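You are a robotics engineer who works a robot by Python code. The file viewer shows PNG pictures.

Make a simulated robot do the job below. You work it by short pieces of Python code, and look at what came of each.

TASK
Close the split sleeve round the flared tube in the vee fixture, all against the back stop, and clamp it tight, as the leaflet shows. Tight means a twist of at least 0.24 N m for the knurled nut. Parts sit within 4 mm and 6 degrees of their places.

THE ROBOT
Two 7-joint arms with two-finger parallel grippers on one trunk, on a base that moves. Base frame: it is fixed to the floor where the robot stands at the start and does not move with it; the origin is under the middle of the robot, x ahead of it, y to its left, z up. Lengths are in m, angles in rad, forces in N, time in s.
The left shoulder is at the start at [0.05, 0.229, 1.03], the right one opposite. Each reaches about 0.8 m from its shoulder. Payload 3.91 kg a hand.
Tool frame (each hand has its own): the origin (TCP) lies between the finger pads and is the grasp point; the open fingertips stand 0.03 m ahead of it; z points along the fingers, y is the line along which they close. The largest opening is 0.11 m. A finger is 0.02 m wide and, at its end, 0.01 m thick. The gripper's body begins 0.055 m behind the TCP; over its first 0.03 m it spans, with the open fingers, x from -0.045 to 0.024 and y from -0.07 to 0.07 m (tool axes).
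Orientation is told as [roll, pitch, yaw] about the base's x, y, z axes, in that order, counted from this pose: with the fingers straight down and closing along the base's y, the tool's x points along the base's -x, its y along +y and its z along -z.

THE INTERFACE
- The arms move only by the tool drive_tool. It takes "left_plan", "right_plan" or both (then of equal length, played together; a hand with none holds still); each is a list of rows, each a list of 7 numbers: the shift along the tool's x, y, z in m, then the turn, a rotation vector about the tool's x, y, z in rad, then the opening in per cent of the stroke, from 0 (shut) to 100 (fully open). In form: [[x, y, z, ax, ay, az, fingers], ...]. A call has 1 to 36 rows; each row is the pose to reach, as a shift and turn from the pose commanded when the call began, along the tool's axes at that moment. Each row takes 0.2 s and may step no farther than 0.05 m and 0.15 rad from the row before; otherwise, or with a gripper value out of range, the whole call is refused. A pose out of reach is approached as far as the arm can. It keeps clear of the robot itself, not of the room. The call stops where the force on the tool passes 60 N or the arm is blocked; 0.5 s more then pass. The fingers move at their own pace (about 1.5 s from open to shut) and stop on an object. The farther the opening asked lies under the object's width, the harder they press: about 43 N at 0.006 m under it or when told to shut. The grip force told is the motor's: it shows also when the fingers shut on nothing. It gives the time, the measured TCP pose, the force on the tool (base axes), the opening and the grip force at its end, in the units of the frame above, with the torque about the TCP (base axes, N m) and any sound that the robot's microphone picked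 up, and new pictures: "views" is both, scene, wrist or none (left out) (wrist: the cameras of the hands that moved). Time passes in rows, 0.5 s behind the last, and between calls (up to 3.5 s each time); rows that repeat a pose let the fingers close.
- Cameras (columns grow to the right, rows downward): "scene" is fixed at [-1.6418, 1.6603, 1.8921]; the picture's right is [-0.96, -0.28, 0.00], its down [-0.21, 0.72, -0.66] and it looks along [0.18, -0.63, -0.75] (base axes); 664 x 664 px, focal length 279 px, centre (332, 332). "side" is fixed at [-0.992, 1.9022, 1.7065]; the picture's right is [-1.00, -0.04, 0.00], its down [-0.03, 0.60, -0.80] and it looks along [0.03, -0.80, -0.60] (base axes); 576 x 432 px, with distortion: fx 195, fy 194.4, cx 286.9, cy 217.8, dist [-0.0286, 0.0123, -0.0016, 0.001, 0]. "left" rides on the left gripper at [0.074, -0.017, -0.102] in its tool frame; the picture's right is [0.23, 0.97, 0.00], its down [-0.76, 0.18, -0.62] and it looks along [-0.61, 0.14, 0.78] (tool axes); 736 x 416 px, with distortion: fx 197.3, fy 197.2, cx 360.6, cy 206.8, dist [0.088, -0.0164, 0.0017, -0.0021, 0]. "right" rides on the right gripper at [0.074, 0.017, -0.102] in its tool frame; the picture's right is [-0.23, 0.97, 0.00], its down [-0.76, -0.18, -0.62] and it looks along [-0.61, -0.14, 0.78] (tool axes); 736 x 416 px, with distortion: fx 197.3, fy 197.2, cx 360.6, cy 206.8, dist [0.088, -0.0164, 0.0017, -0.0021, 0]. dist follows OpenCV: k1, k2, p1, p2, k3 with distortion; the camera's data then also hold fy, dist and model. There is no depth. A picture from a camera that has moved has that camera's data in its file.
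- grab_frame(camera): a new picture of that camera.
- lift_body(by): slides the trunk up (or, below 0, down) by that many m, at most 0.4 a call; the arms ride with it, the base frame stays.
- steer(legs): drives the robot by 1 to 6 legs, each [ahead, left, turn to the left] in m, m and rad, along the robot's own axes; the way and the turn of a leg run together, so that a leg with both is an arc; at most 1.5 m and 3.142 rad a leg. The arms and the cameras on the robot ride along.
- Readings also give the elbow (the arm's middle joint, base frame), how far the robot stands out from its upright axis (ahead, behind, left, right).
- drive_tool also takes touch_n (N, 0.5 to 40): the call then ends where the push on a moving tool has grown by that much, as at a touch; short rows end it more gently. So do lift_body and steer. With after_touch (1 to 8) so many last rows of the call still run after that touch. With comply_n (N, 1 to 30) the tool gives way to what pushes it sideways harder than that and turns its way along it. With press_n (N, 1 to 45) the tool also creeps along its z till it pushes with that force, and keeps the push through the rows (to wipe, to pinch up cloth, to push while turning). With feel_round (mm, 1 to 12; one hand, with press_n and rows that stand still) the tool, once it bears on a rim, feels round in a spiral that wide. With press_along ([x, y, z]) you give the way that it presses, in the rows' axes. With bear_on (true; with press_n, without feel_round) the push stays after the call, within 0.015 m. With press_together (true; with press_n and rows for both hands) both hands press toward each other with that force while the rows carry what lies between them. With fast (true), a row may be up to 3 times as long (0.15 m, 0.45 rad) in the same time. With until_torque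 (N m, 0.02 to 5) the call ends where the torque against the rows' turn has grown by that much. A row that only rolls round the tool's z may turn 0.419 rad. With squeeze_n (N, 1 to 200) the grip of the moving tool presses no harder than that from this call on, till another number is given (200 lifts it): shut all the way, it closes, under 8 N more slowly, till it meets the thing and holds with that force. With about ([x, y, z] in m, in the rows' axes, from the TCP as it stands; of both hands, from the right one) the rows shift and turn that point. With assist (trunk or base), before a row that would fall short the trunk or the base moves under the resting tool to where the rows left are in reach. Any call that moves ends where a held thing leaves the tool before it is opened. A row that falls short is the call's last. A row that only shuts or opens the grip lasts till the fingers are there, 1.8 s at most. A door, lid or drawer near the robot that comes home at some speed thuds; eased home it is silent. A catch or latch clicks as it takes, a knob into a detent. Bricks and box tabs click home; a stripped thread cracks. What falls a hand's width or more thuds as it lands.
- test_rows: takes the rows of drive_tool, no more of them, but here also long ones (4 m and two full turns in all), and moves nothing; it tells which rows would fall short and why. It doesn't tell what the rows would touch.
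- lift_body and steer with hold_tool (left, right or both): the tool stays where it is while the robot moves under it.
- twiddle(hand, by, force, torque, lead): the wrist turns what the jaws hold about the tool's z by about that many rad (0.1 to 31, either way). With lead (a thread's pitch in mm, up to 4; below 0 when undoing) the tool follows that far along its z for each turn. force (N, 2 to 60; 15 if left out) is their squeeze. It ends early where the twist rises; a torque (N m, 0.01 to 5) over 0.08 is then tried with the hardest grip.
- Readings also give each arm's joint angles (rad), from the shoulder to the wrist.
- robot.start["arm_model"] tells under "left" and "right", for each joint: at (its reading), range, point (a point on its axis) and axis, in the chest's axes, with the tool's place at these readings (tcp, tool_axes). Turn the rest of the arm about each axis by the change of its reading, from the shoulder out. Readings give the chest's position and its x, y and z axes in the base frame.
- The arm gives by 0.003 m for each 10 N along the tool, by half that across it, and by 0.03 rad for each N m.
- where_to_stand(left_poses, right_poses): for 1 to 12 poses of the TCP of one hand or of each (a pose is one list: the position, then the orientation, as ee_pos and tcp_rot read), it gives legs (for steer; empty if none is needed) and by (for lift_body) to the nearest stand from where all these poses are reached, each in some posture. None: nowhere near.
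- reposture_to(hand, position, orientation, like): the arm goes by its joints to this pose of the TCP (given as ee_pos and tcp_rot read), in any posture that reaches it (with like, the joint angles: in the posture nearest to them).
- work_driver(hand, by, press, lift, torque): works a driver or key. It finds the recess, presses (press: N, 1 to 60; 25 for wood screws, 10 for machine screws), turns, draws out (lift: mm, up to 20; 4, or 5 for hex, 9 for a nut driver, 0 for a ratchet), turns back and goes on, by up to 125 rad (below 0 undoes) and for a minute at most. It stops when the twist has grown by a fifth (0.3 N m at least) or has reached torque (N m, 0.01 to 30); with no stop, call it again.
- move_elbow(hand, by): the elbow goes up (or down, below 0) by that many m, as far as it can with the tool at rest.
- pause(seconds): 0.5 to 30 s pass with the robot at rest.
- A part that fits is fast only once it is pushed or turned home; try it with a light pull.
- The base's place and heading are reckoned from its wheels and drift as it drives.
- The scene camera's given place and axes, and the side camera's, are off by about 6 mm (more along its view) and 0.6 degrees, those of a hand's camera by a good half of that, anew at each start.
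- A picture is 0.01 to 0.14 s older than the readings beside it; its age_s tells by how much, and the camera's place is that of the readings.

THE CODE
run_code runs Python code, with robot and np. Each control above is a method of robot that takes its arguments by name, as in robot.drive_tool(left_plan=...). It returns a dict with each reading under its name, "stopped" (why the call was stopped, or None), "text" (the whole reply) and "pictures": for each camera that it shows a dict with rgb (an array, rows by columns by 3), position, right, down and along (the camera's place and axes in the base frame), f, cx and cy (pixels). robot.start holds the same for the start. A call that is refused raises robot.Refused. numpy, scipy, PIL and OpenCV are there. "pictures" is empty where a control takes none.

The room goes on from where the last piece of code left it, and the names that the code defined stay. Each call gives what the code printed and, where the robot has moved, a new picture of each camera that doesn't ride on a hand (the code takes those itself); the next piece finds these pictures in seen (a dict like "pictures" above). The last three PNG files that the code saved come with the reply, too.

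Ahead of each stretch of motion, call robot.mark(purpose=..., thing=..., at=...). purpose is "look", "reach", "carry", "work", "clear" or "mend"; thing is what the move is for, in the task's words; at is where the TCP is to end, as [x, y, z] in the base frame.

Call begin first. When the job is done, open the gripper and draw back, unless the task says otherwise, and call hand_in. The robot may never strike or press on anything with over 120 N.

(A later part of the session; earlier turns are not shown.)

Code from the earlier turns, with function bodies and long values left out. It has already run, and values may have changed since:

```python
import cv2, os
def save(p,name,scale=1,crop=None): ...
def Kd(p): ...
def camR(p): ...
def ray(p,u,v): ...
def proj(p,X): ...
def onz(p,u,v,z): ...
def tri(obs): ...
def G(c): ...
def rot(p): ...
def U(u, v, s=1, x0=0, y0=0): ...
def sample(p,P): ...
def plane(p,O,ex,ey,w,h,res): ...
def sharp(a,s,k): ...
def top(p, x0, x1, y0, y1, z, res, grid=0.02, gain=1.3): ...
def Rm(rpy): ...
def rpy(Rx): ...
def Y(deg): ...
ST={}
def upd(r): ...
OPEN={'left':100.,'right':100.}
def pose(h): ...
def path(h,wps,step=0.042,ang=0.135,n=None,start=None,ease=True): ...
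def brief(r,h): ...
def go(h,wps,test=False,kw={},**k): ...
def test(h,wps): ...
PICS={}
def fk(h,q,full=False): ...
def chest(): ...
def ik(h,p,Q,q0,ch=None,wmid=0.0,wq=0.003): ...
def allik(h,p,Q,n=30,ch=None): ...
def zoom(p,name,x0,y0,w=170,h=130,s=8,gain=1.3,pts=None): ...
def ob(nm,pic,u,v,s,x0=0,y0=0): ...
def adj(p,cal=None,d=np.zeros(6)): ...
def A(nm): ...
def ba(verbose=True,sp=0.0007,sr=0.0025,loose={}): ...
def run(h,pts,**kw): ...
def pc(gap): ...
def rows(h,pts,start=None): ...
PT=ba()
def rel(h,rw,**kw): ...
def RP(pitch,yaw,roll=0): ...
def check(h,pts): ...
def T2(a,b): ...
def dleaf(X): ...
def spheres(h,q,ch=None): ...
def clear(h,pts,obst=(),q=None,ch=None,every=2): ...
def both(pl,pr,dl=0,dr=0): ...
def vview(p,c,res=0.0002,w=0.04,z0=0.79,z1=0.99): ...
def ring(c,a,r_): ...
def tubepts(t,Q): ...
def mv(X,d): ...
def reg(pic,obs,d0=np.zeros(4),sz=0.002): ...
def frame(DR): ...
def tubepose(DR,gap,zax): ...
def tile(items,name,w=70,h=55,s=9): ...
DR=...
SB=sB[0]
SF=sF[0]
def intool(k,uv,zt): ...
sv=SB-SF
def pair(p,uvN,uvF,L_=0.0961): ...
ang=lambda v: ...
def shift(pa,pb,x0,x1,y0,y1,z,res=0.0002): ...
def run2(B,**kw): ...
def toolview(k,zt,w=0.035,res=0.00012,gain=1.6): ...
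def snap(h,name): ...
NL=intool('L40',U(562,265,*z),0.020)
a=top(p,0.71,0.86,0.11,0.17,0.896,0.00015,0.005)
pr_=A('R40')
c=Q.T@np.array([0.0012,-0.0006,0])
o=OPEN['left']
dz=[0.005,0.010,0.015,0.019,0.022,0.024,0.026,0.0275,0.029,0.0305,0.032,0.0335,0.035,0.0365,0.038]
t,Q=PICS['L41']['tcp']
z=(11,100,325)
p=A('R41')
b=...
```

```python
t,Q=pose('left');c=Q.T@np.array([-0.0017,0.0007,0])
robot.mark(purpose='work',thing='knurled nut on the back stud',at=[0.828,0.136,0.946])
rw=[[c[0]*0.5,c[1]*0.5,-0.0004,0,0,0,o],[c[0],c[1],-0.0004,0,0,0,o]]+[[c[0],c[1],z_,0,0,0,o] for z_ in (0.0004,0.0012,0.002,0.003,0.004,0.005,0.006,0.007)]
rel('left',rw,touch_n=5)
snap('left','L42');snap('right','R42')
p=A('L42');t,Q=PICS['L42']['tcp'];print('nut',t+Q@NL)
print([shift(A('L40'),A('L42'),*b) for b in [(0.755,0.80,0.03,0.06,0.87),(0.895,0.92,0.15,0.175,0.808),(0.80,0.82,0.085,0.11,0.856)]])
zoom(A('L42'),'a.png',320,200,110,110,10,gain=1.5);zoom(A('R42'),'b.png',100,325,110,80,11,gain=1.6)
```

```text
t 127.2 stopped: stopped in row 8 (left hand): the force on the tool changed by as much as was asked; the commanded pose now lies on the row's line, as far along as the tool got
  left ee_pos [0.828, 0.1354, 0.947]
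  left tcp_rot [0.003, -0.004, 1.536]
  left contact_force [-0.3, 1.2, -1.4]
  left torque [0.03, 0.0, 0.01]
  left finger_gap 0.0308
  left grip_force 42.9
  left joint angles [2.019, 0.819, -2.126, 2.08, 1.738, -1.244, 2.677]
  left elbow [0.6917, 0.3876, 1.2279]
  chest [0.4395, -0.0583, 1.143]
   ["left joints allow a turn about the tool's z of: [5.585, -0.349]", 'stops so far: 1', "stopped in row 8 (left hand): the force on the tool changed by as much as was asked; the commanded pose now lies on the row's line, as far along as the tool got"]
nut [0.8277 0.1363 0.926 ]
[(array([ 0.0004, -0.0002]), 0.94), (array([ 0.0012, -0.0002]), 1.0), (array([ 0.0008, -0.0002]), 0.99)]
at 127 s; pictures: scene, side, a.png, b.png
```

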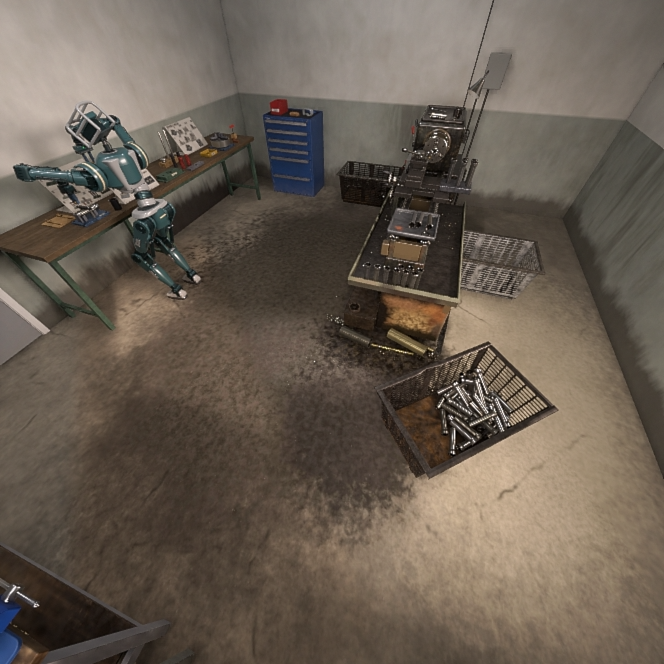

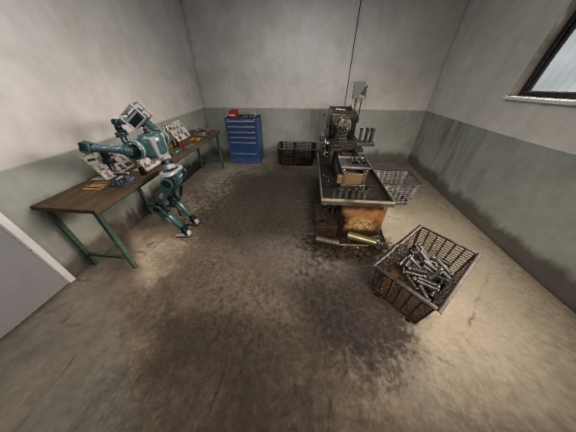

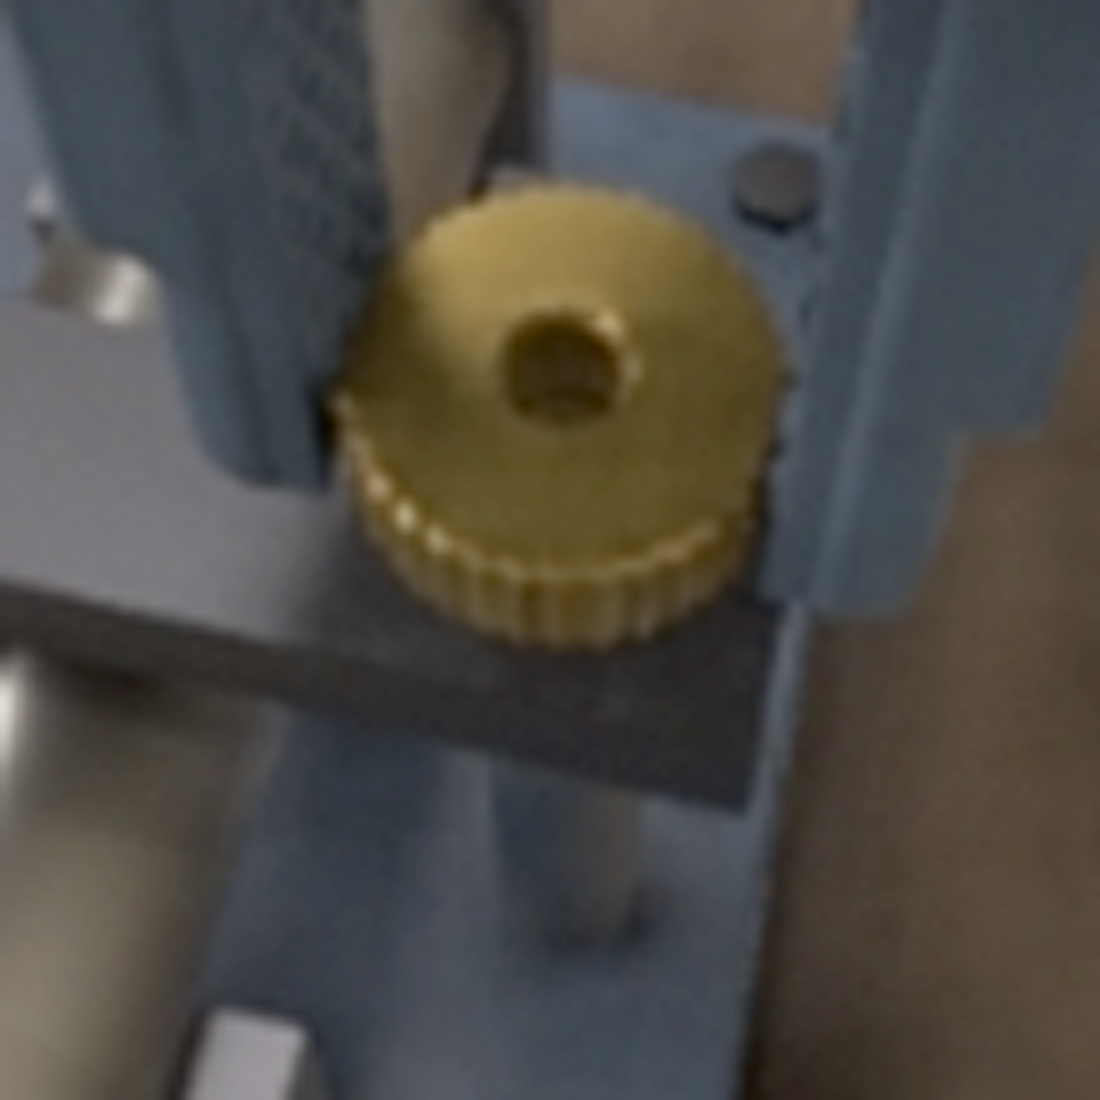

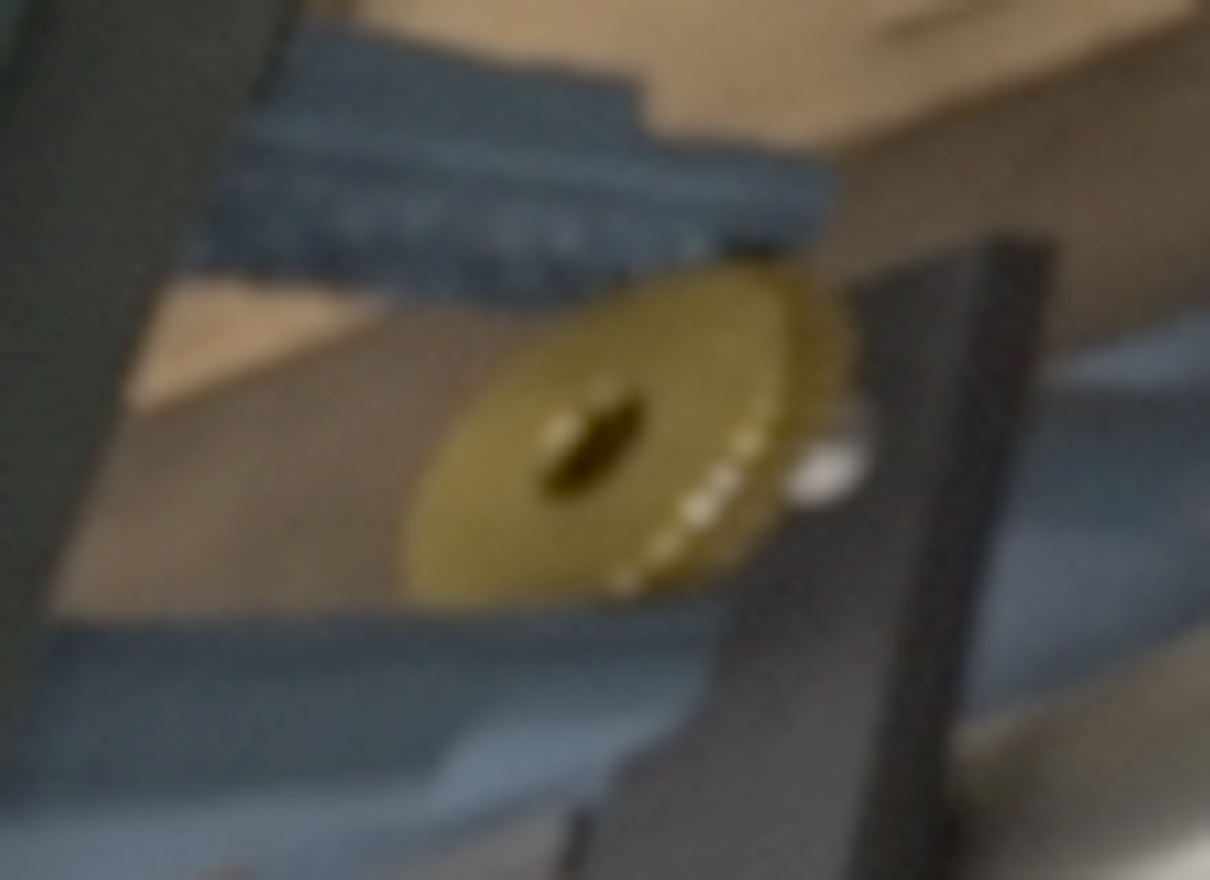

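```python
rw=[[0,0,0,0,0,a,o] for a in np.r_[0.2,np.arange(0.55,5.31,0.365)]]
print(len(rw),rw[-1],robot.test_rows(left_plan=rw)['text'])
rel('left',rw,press_n=5,until_torque=0.25)
snap('left','L43');snap('right','R43');print(PICS['L43']['tcp'][0])
zoom(A('L43'),'a.png',290,180,170,150,7,gain=1.5);zoom(A('R43'),'b.png',100,325,110,80,11,gain=1.6)
```

```text
15 [0, 0, 0, 0, 0, np.float64(5.295), 18.181818181818183] every row is in reach
t 130.9 stopped: None
  left ee_pos [0.8286, 0.1362, 0.9358]
  left tcp_rot [0.002, -0.001, 2.523]
  left contact_force [-2.2, 0.7, 5.1]
  left torque [0.01, -0.07, 0.05]
  left finger_gap 0.0308
  left grip_force 42.9
  left joint angles [1.709, 0.895, -1.792, 2.082, 1.593, -1.428, -2.594]
  left elbow [0.6939, 0.4024, 1.1689]
  chest [0.4391, -0.0583, 1.143]
   ["left joints allow a turn about the tool's z of: [0.349, -5.585]", 'stops so far: 1']
[0.8275 0.1364 0.9347]
at 131 s; pictures: scene, side, a.png, b.png
```

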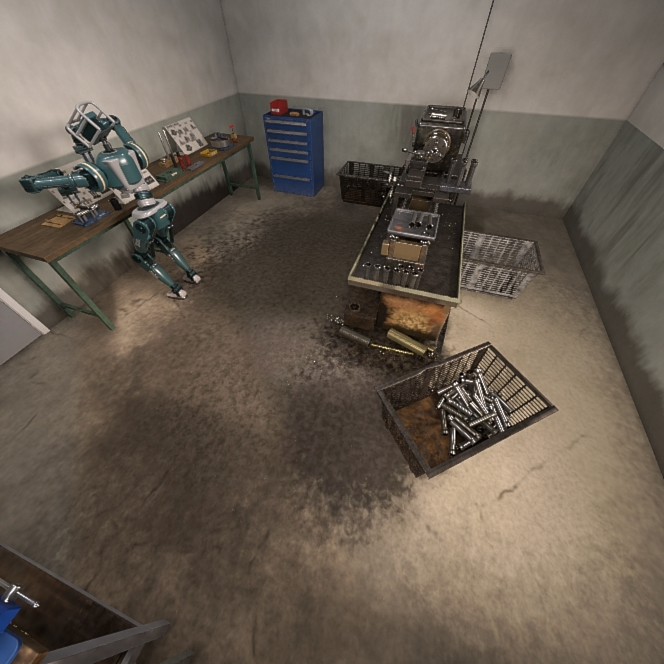

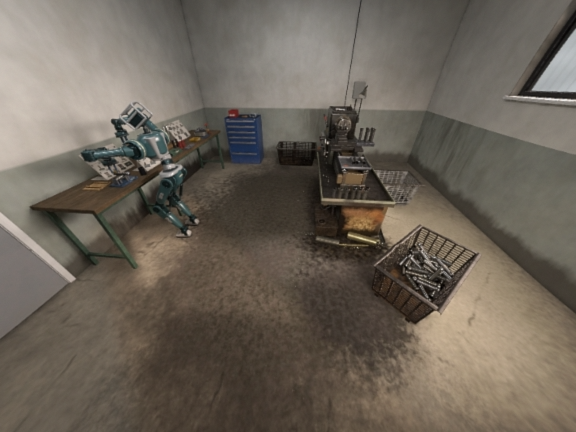

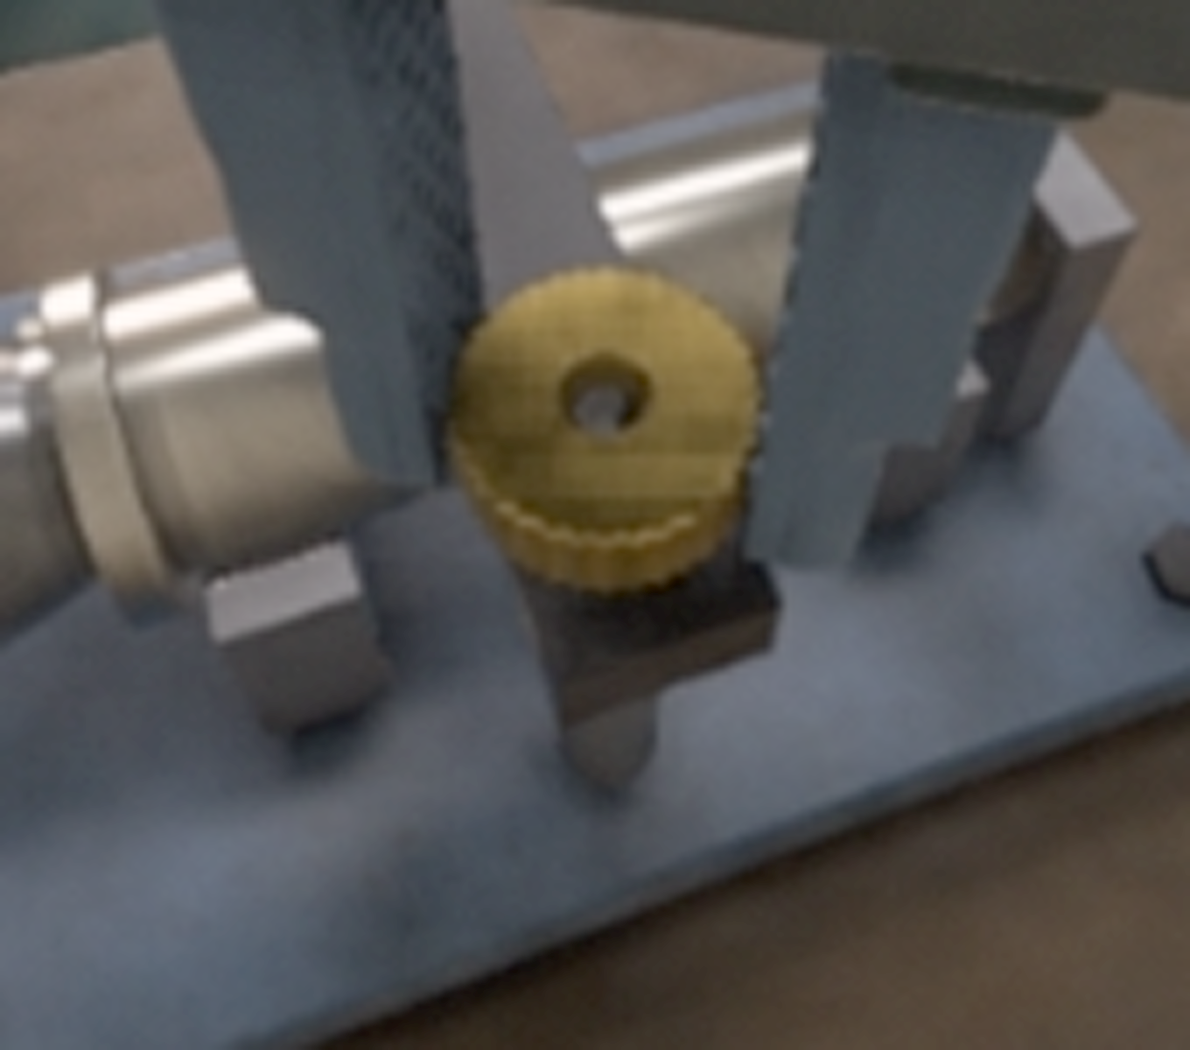

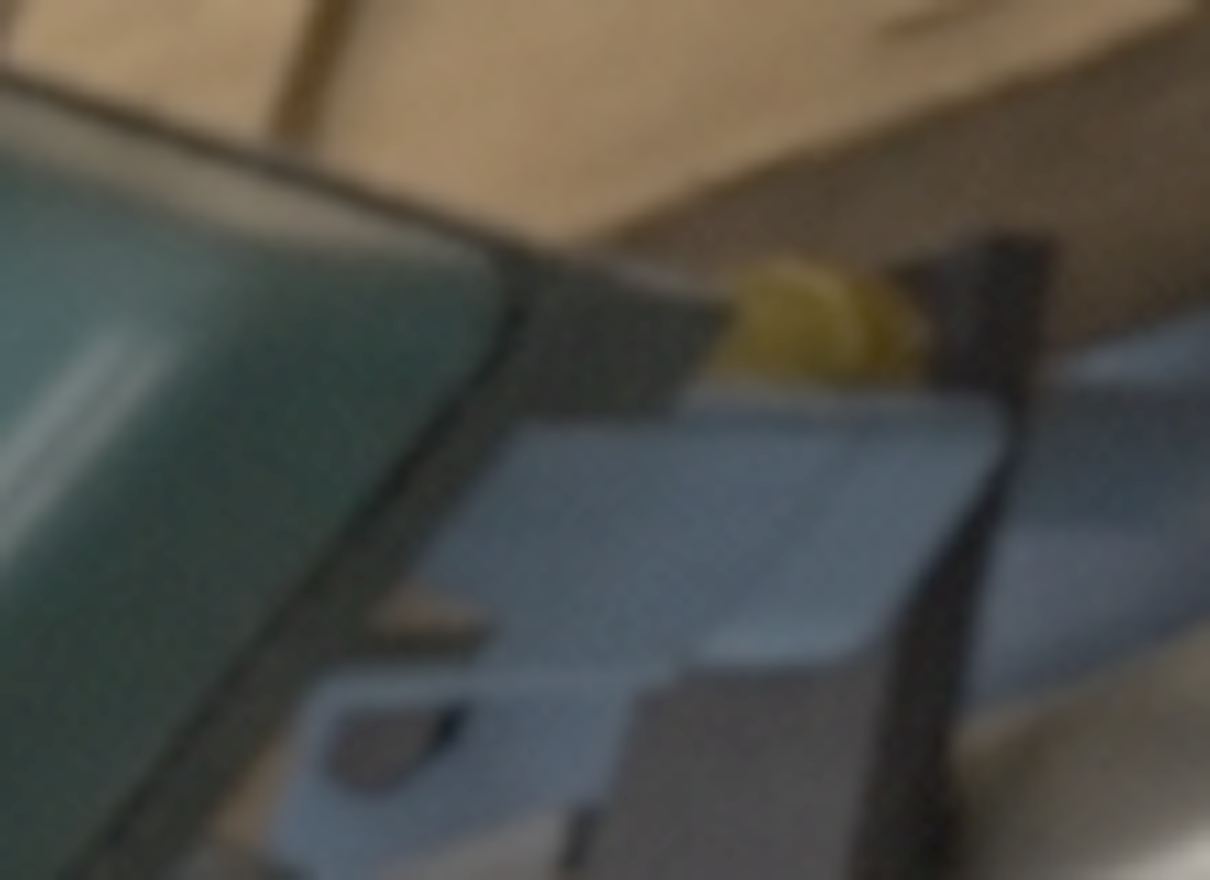

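```python
robot.mark(purpose='work',thing='knurled nut on the back stud',at=[0.828,0.136,0.931])
r=upd(robot.twiddle(hand='left',by=22,force=15,torque=0.05,lead=1.25));brief(r,'left')
OPEN['left']=pc(r['left_finger_gap'])
snap('left','L44');snap('right','R44');print(PICS['L44']['tcp'][0])
zoom(A('L44'),'a.png',290,180,170,150,7,gain=1.5);zoom(A('R44'),'b.png',100,325,110,80,11,gain=1.6)
```

```text
t 197.1 stopped: None
  left ee_pos [0.8296, 0.1357, 0.9331]
  left tcp_rot [0.006, -0.002, 2.507]
  left contact_force [0.9, -0.6, -0.3]
  left torque [0.02, 0.05, 0.02]
  left finger_gap 0.0487
  left grip_force 0.0
  left joint angles [1.129, 0.846, -1.119, 2.073, 1.372, -1.801, -2.642]
  left elbow [0.6873, 0.3915, 1.0608]
  chest [0.4395, -0.0583, 1.1431]
   ['stops so far: 1', 'fingers rolled: 15.708', 'strokes: 6']
[0.8287 0.1366 0.9312]
at 197 s; pictures: scene, side, a.png, b.png
```

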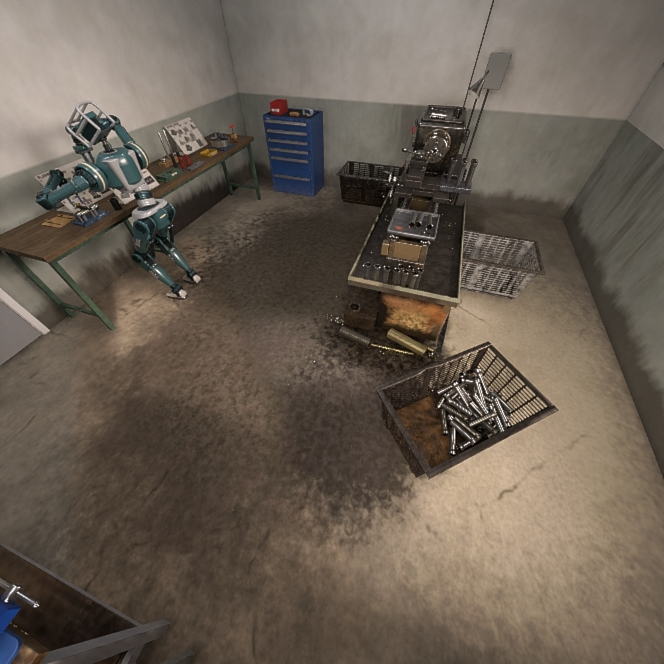

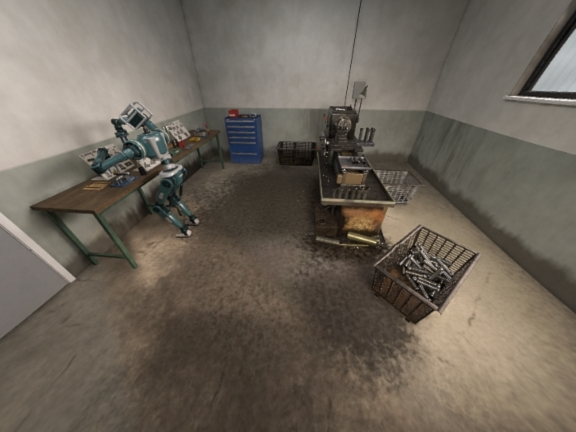

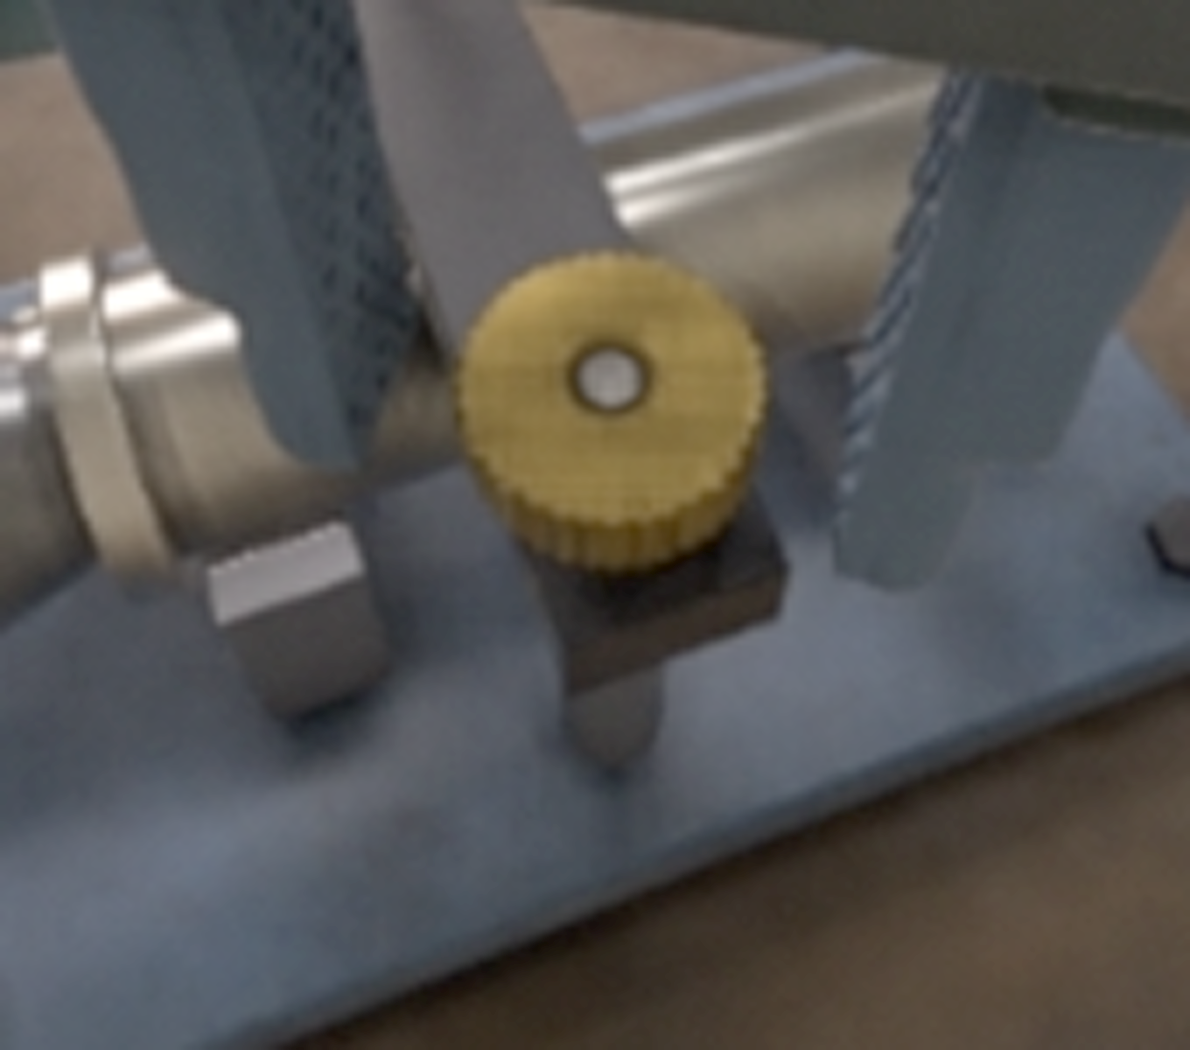

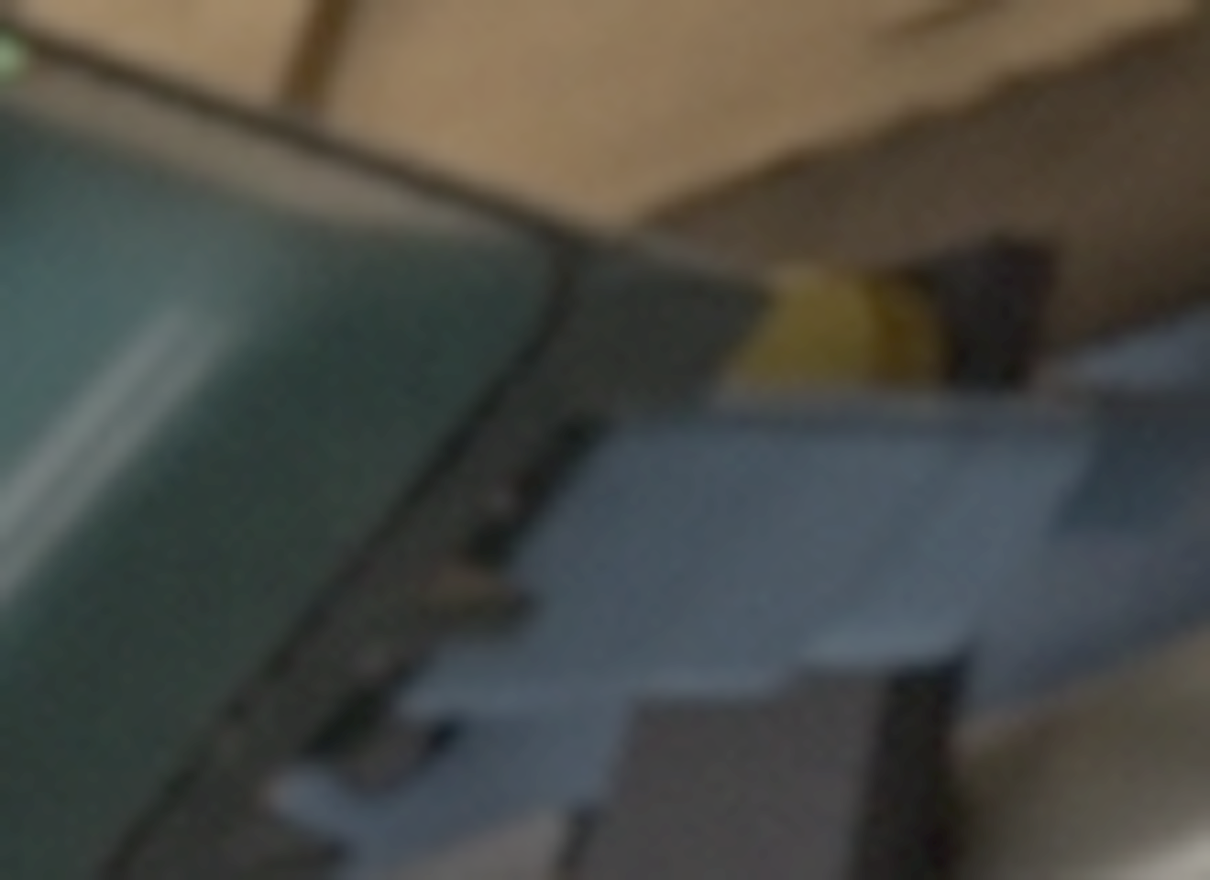

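```python
print(r['text'][-300:])
n=np.array([-sv[1],sv[0],0]);n/=np.linalg.norm(n)
def onplane(p,uv,X0,n): 
    o,d_=ray(p,*uv);return o+d_*((X0-o)@n)/(d_@n)
p=A('L35');z=(10,330,190)
for nm,uv,off in [('Btop',(278,288),0),('Ftop',(980,412),0),('strap top L',(125,422),0.013),('strap bot L',(116,497),0.013),('strap top mid',(700,527),0.013),('strap bot mid',(700,622),0.013),('strap top R',(1050,597),0.013),('strap bot R',(1045,688),0.013)]:
    print(nm,onplane(p,U(*uv,*z),SF+n*off,n))
p=A('L44');z=(7,290,180);c=onz(p,*U(609,379,*z),0.9144);print('stud tip',c)
up=np.array([0,0,1.])
ims=[]
zoom(p,'a.png',345,205,70,80,14,gain=1.5,pts=np.vstack([ring(c,up,0.016),ring(c-[0,0,0.012],up,0.016),ring(c-[0,0,0.016],up,0.016)]))
p=A('L33');c=mv(PT['nut'],DR);c=onz(p,*U(40,580,8,300,170),0.8145)
zoom(p,'b.png',285,228,45,35,24,gain=1.5,pts=np.vstack([ring(c,up,0.016),ring(c-[0,0,0.012],up,0.016)]))
```

```text
3098]
trunk travel left (down, up): [-0.363, 0.14]
robot x, y, heading: [0.4434, -0.0603, 0.007]
stands out: [0.487, 0.295, 0.517, 0.423]
chest position: [0.4395, -0.0583, 1.1431]
chest axes: [[1.0, 0.0078, 0.0], [-0.0078, 1.0, 0.0], [0.0, 0.0, 1.0]]
stops so far: 1
fingers rolled: 15.708
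strokes: 6
Btop [0.8292 0.1354 0.9147]
Ftop [0.733  0.1398 0.9151]
strap top L [0.8465 0.1476 0.8965]
strap bot L [0.8472 0.1476 0.8846]
strap top mid [0.7668 0.1513 0.8974]
strap bot mid [0.7648 0.1514 0.8834]
strap top R [0.7223 0.1534 0.8973]
strap bot R [0.7203 0.1534 0.8842]
stud tip [0.8286 0.1358 0.9144]
at 197 s; pictures: a.png, b.png
```

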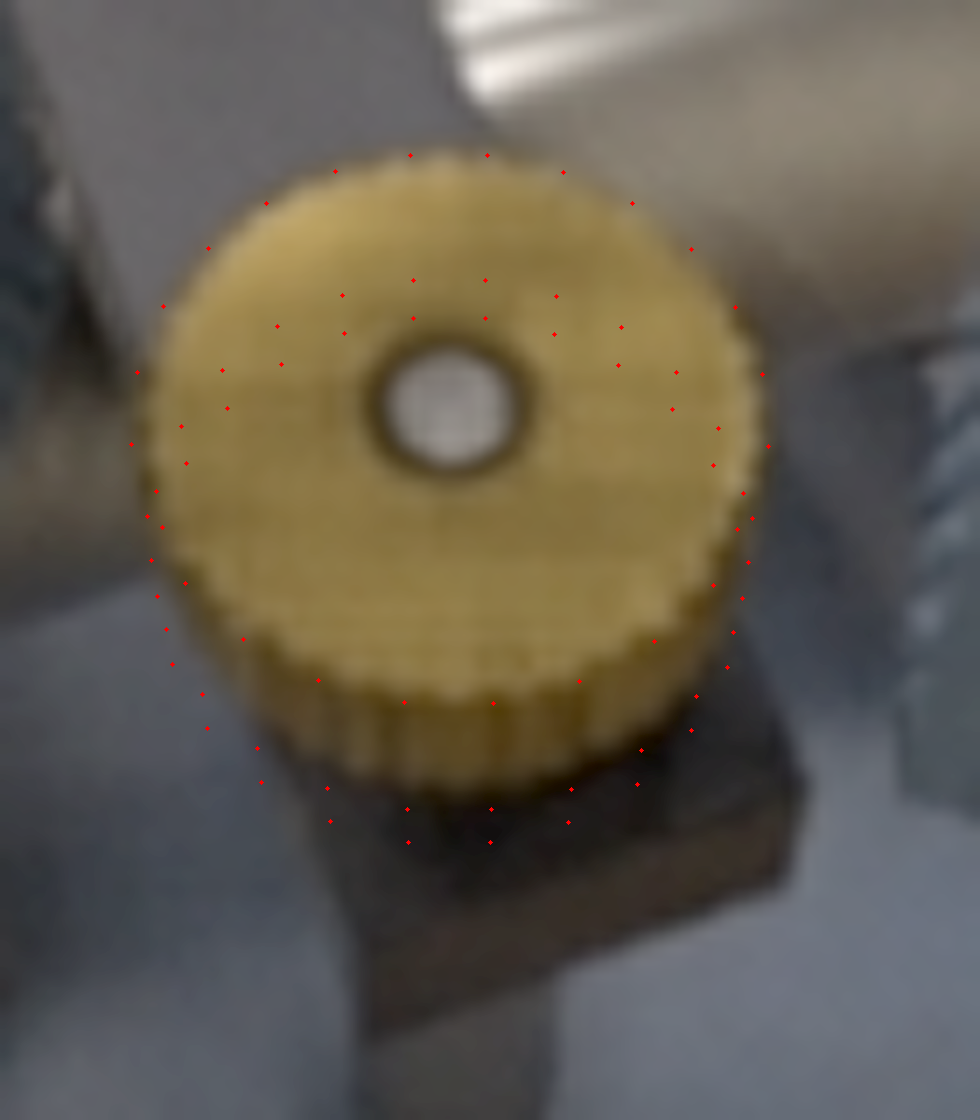

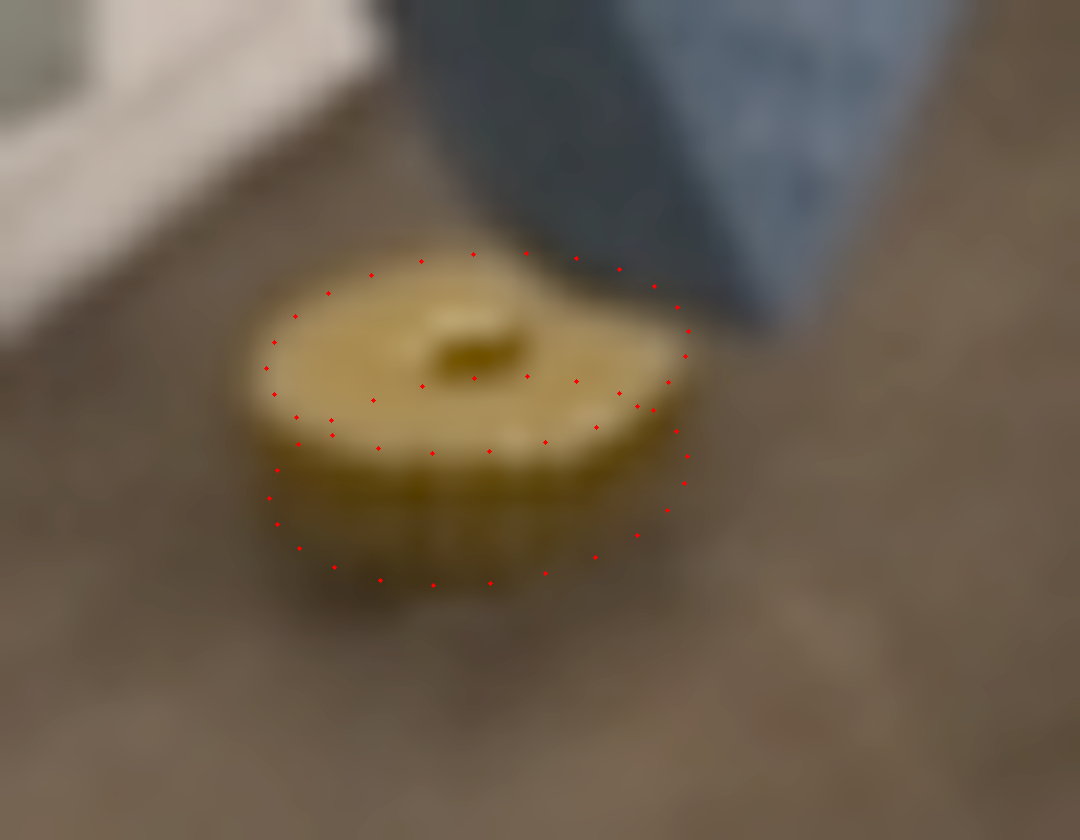

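```python
import inspect
print(OPEN)
print(pose('left'),pose('right'))
print({k:(v if k not in('pictures','text') else '..') for k,v in ST.items()} if isinstance(ST,dict) else ST)
snap('left','c0')
```

```text
{'left': 44.27272727272727, 'right': 18.181818181818183}
(array([0.8296, 0.1357, 0.9331]), array([[ 0.8053, -0.5928, -0.0052],
       [-0.5928, -0.8053, -0.0036],
       [-0.002 ,  0.006 , -1.    ]])) (array([ 0.7984, -0.1316,  1.1357]), array([[-0.9908,  0.1356, -0.0028],
       [ 0.1356,  0.9908,  0.0014],
       [ 0.003 ,  0.001 , -1.    ]]))
{'stopped': None, 'clock': 197.1, 'left_ee_pos': [0.8296, 0.1357, 0.9331], 'left_tcp_rot': [0.006, -0.002, 2.507], 'left_contact_force': [0.9, -0.6, -0.3], 'left_torque': [0.02, 0.05, 0.02], 'left_finger_gap': 0.0487, 'left_grip_force': 0.0, 'left_joint angles': [1.129, 0.846, -1.119, 2.073, 1.372, -1.801, -2.642], 'left_elbow': [0.6873, 0.3915, 1.0608], 'right_ee_pos': [0.7984, -0.1316, 1.1357], 'right_tcp_rot': [0.001, 0.003, -0.136], 'right_contact_force': [0.2, 0.4, -1.1], 'right_torque': [-0.02, 0.01, 0.02], 'right_finger_gap': 0.0302, 'right_grip_force': 43.3, 'right_joint angles': [2.22, 0.511, -1.705, 1.89, -0.974, 1.583, -1.655], 'right_elbow': [0.7169, -0.4209, 1.3098], 'trunk travel left (down, up)': [-0.363, 0.14], 'robot x, y, heading': [0.4434, -0.0603, 0.007], 'stands out': [0.487, 0.295, 0.517, 0.423], 'chest position': [0.4395, -0.0583, 1.1431], 'chest axes': [[1.0, 0.0078, 0.0], [-0.0078, 1.0, 0.0], [0.0, 0.0, 1.0]], "left joints allow a turn about the tool's z of": [0.349, -5.585], 'left_mean force': [0.15, -0.13, 0.09], 'right_mean force': [-0.07, -0.04, -0.83], 'stopped in row 11 (left hand)': "the force on the tool changed by as much as was asked; the commanded pose now lies on the row's line, as far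 along as the tool got", 'stopped in row 4 (left hand)': "the force on the tool changed by as much as was asked; the commanded pose now lies on the row's line, as far along as the tool got", 'stops so far': 1, 'stopped in leg 2': "the robot was blocked (the scanner: something stands in the base's way); the commanded pose is now the measured one", "right joints allow a turn about the tool's z of": [5.236, -1.571], 'stopped in row 9 (right hand)': "the force on the tool changed by as much as was asked; the commanded pose now lies on the row's line, as far along as the tool got", 'stopped in row 8 (left hand)': "the force on the tool changed by as much as was asked; the commanded pose now lies on the row's line, as far along as the tool got", 'stopped in row 7 (left hand)': "the force on the tool changed by as much as was asked; the commanded pose now lies on the row's line, as far along as the tool got", 'stopped in row 10 (left hand)': "the force on the tool changed by as much as was asked; the commanded pose now lies on the row's line, as far along as the tool got", 'stopped in row 6 (left hand)': "the force on the tool changed by as much as was asked; the commanded pose now lies on the row's line, as far along as the tool got", 'stopped in row 15 (right hand)': "the force on the tool changed by as much as was asked; the commanded pose now lies on the row's line, as far along as the tool got", 'fingers rolled': 15.708, 'strokes': 6}
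at 197 s; pictures: none, as the robot has not moved
```

```python
p=PICS['c0']
save(cv2.resize(rot(p),None,fx=2,fy=2,interpolation=cv2.INTER_CUBIC),'c0.png')
uv=proj(p,np.array([SB]));print(uv, 735-uv[0][0],415-uv[0][1])
zoom(p,'c0z.png',int(735-uv[0][0])-85,int(415-uv[0][1])-65)
```

```text
[[361.8641 185.616 ]] 373.1359214361905 229.3839625991002
at 197 s; pictures: c0.png, c0z.png
```

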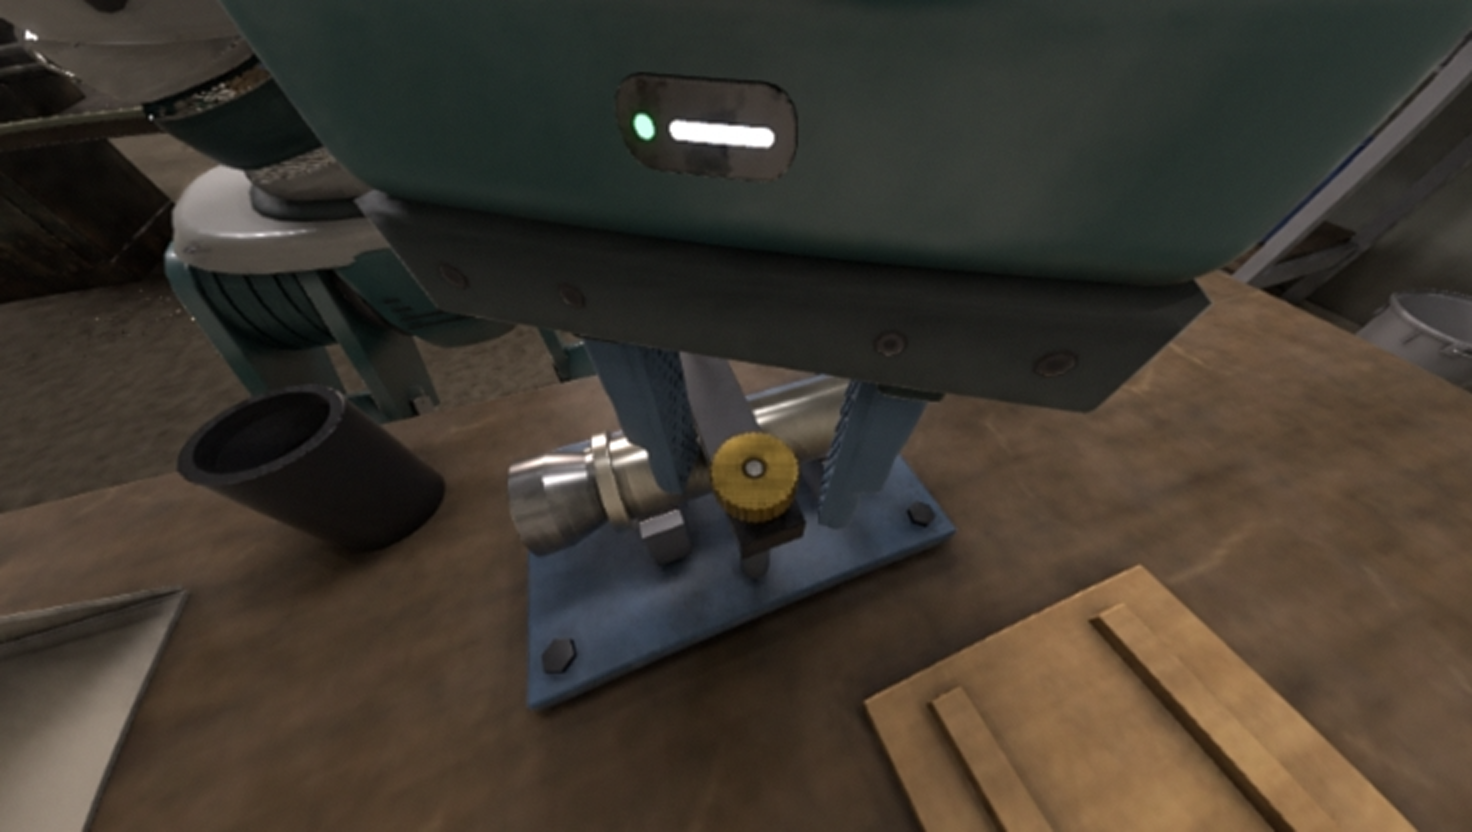

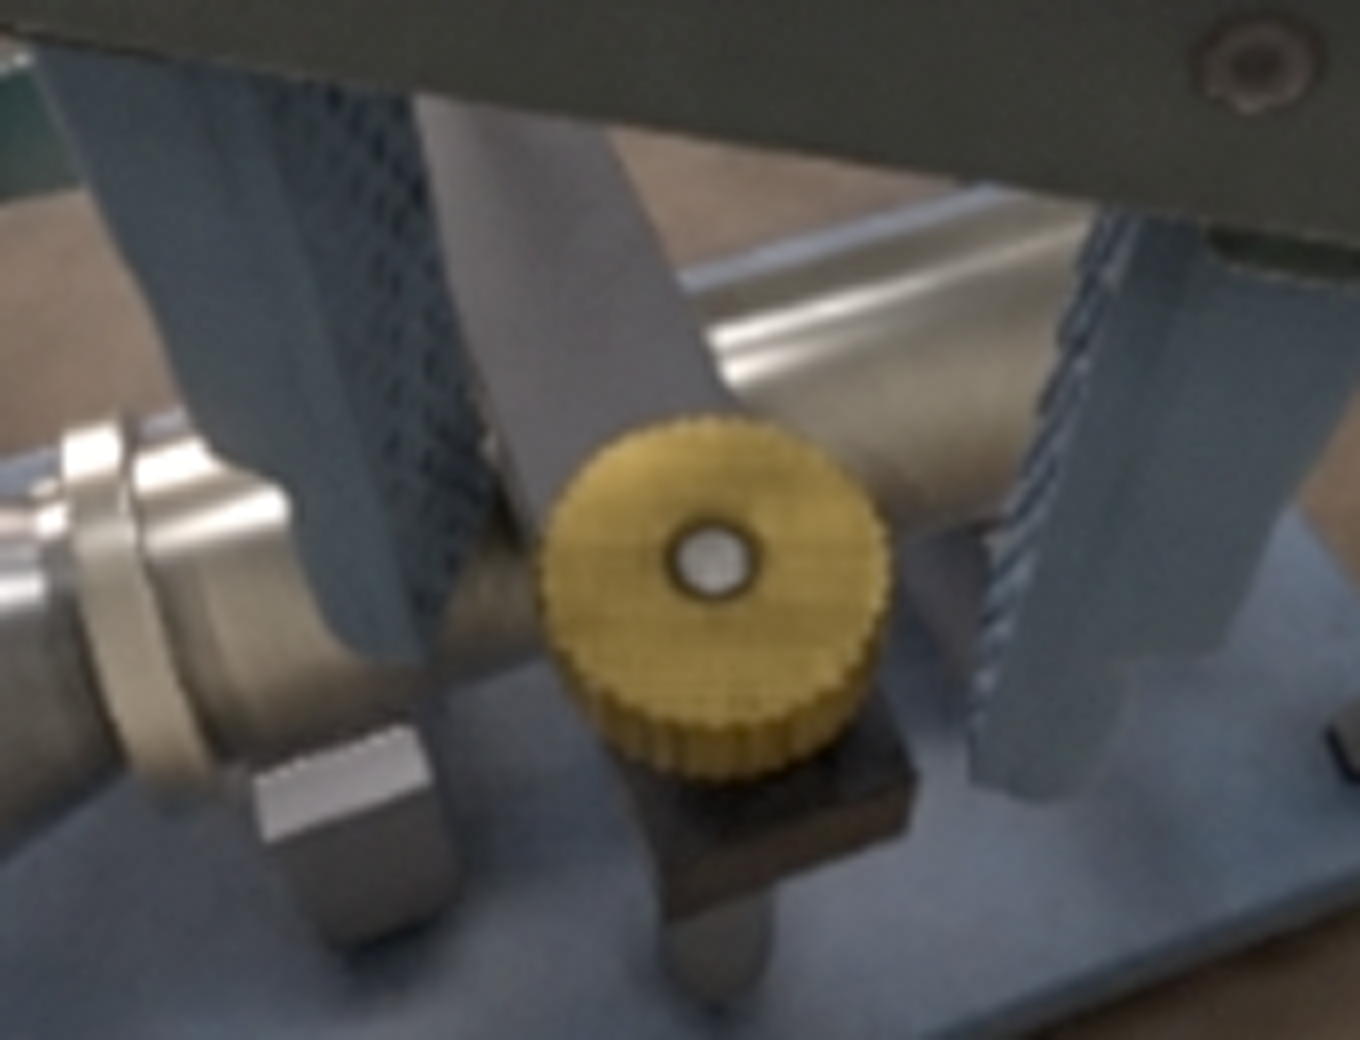

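```python
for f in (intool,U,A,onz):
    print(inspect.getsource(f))
uv=U(714,561,8,288,164)
for zt in (0.017,0.0185,0.02): print(zt,intool('c0',uv,zt))
print(onz(A('c0'),uv,0.9145), PICS['c0']['tcp'][0])
rw=[[0,0,0,0,0,-5.3*(i+1)/13,pc(0.042)] for i in range(13)]
print(robot.test_rows(left_plan=rw)['text'])
```

```text
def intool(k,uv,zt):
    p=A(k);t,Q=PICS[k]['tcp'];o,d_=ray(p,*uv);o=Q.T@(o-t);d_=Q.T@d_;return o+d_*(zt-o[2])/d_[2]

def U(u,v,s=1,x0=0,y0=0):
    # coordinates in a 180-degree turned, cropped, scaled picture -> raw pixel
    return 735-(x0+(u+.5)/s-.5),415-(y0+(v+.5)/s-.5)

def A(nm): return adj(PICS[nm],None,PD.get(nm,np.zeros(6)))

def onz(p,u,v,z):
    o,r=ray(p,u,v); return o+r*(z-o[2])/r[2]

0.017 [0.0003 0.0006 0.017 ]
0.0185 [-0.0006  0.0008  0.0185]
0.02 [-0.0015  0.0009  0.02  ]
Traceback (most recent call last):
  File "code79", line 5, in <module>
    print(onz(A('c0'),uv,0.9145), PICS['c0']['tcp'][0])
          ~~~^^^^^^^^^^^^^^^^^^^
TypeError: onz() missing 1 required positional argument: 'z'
at 197 s; pictures: none, as the robot has not moved
```

```python
def quiet(h,rw,**kw):
    r=upd(robot.drive_tool(**{h+'_plan':[[float(x) for x in a] for a in rw]},views='none',**kw));OPEN[h]=rw[-1][6]
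    print('t',r['clock'],'|',r['stopped'],'| p',r[h+'_ee_pos'],'rot',r[h+'_tcp_rot'],'F',r[h+'_contact_force'],'T',r[h+'_torque'],'gap',r[h+'_finger_gap'],r[h+'_grip_force'],'j7',r[h+'_joint angles'][6],'elb',r[h+'_elbow'][2])
    ex=[l for l in r['text'].split('\n') if not l.startswith(('left_','right_','clock','trunk tr','robot x','stands out','chest'))]
    if ex: print('    ',ex)
    return r
def prof(a,mx=0.415):
    n=int(np.ceil(abs(a)/mx+0.9));w=np.ones(n)
    if n>2: w[0]=0.6;w[-1]=0.5
    return np.cumsum(w)/w.sum()
GO=pc(0.042);GC=pc(0.020)
def back(h,a,dz=0,dx=0,dy=0,first_open=True,shut=True):
    rw=[[0,0,0,0,0,0,GO]] if first_open else []
    rw+=[[dx*t,dy*t,dz*t,0,0,-a*t,GO] for t in prof(a)]
    if shut: rw+=[[dx,dy,dz,0,0,-a,GC]]
    return quiet(h,rw)
def fwd(h,a,tq,lead=0.00125,**kw):
    rw=[[0,0,lead*a/2/np.pi*t,0,0,a*t,GC] for t in prof(a)]
    return quiet(h,rw,until_torque=tq,**kw)
robot.mark(purpose='work',thing='knurled nut (back stud)',at=[0.829,0.136,0.930])
r=back('left',5.3,dz=0.0008,first_open=False)
r=fwd('left',5.3,0.12,squeeze_n=200)
p=snap('left','c1');zoom(p,'c1z.png',288,164)
```

```text
t 200.8 | None | p [0.8292, 0.1352, 0.9327] rot [0.006, 0.002, 1.525] F [-2.7, -0.8, 0.2] T [0.06, 0.11, -0.07] gap 0.0312 43.0 j7 2.656 elb 1.0525
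     ["left joints allow a turn about the tool's z of: [5.585, -0.349]", 'stops so far: 1']
t 204.0 | None | p [0.8295, 0.1344, 0.9321] rot [0.002, 0.002, 2.507] F [-0.2, -1.0, 0.2] T [0.17, -0.01, 0.03] gap 0.0312 43.2 j7 -2.623 elb 1.093
     ["left joints allow a turn about the tool's z of: [0.349, -5.585]", 'stops so far: 1']
at 204 s; pictures: scene, side, c1z.png
```

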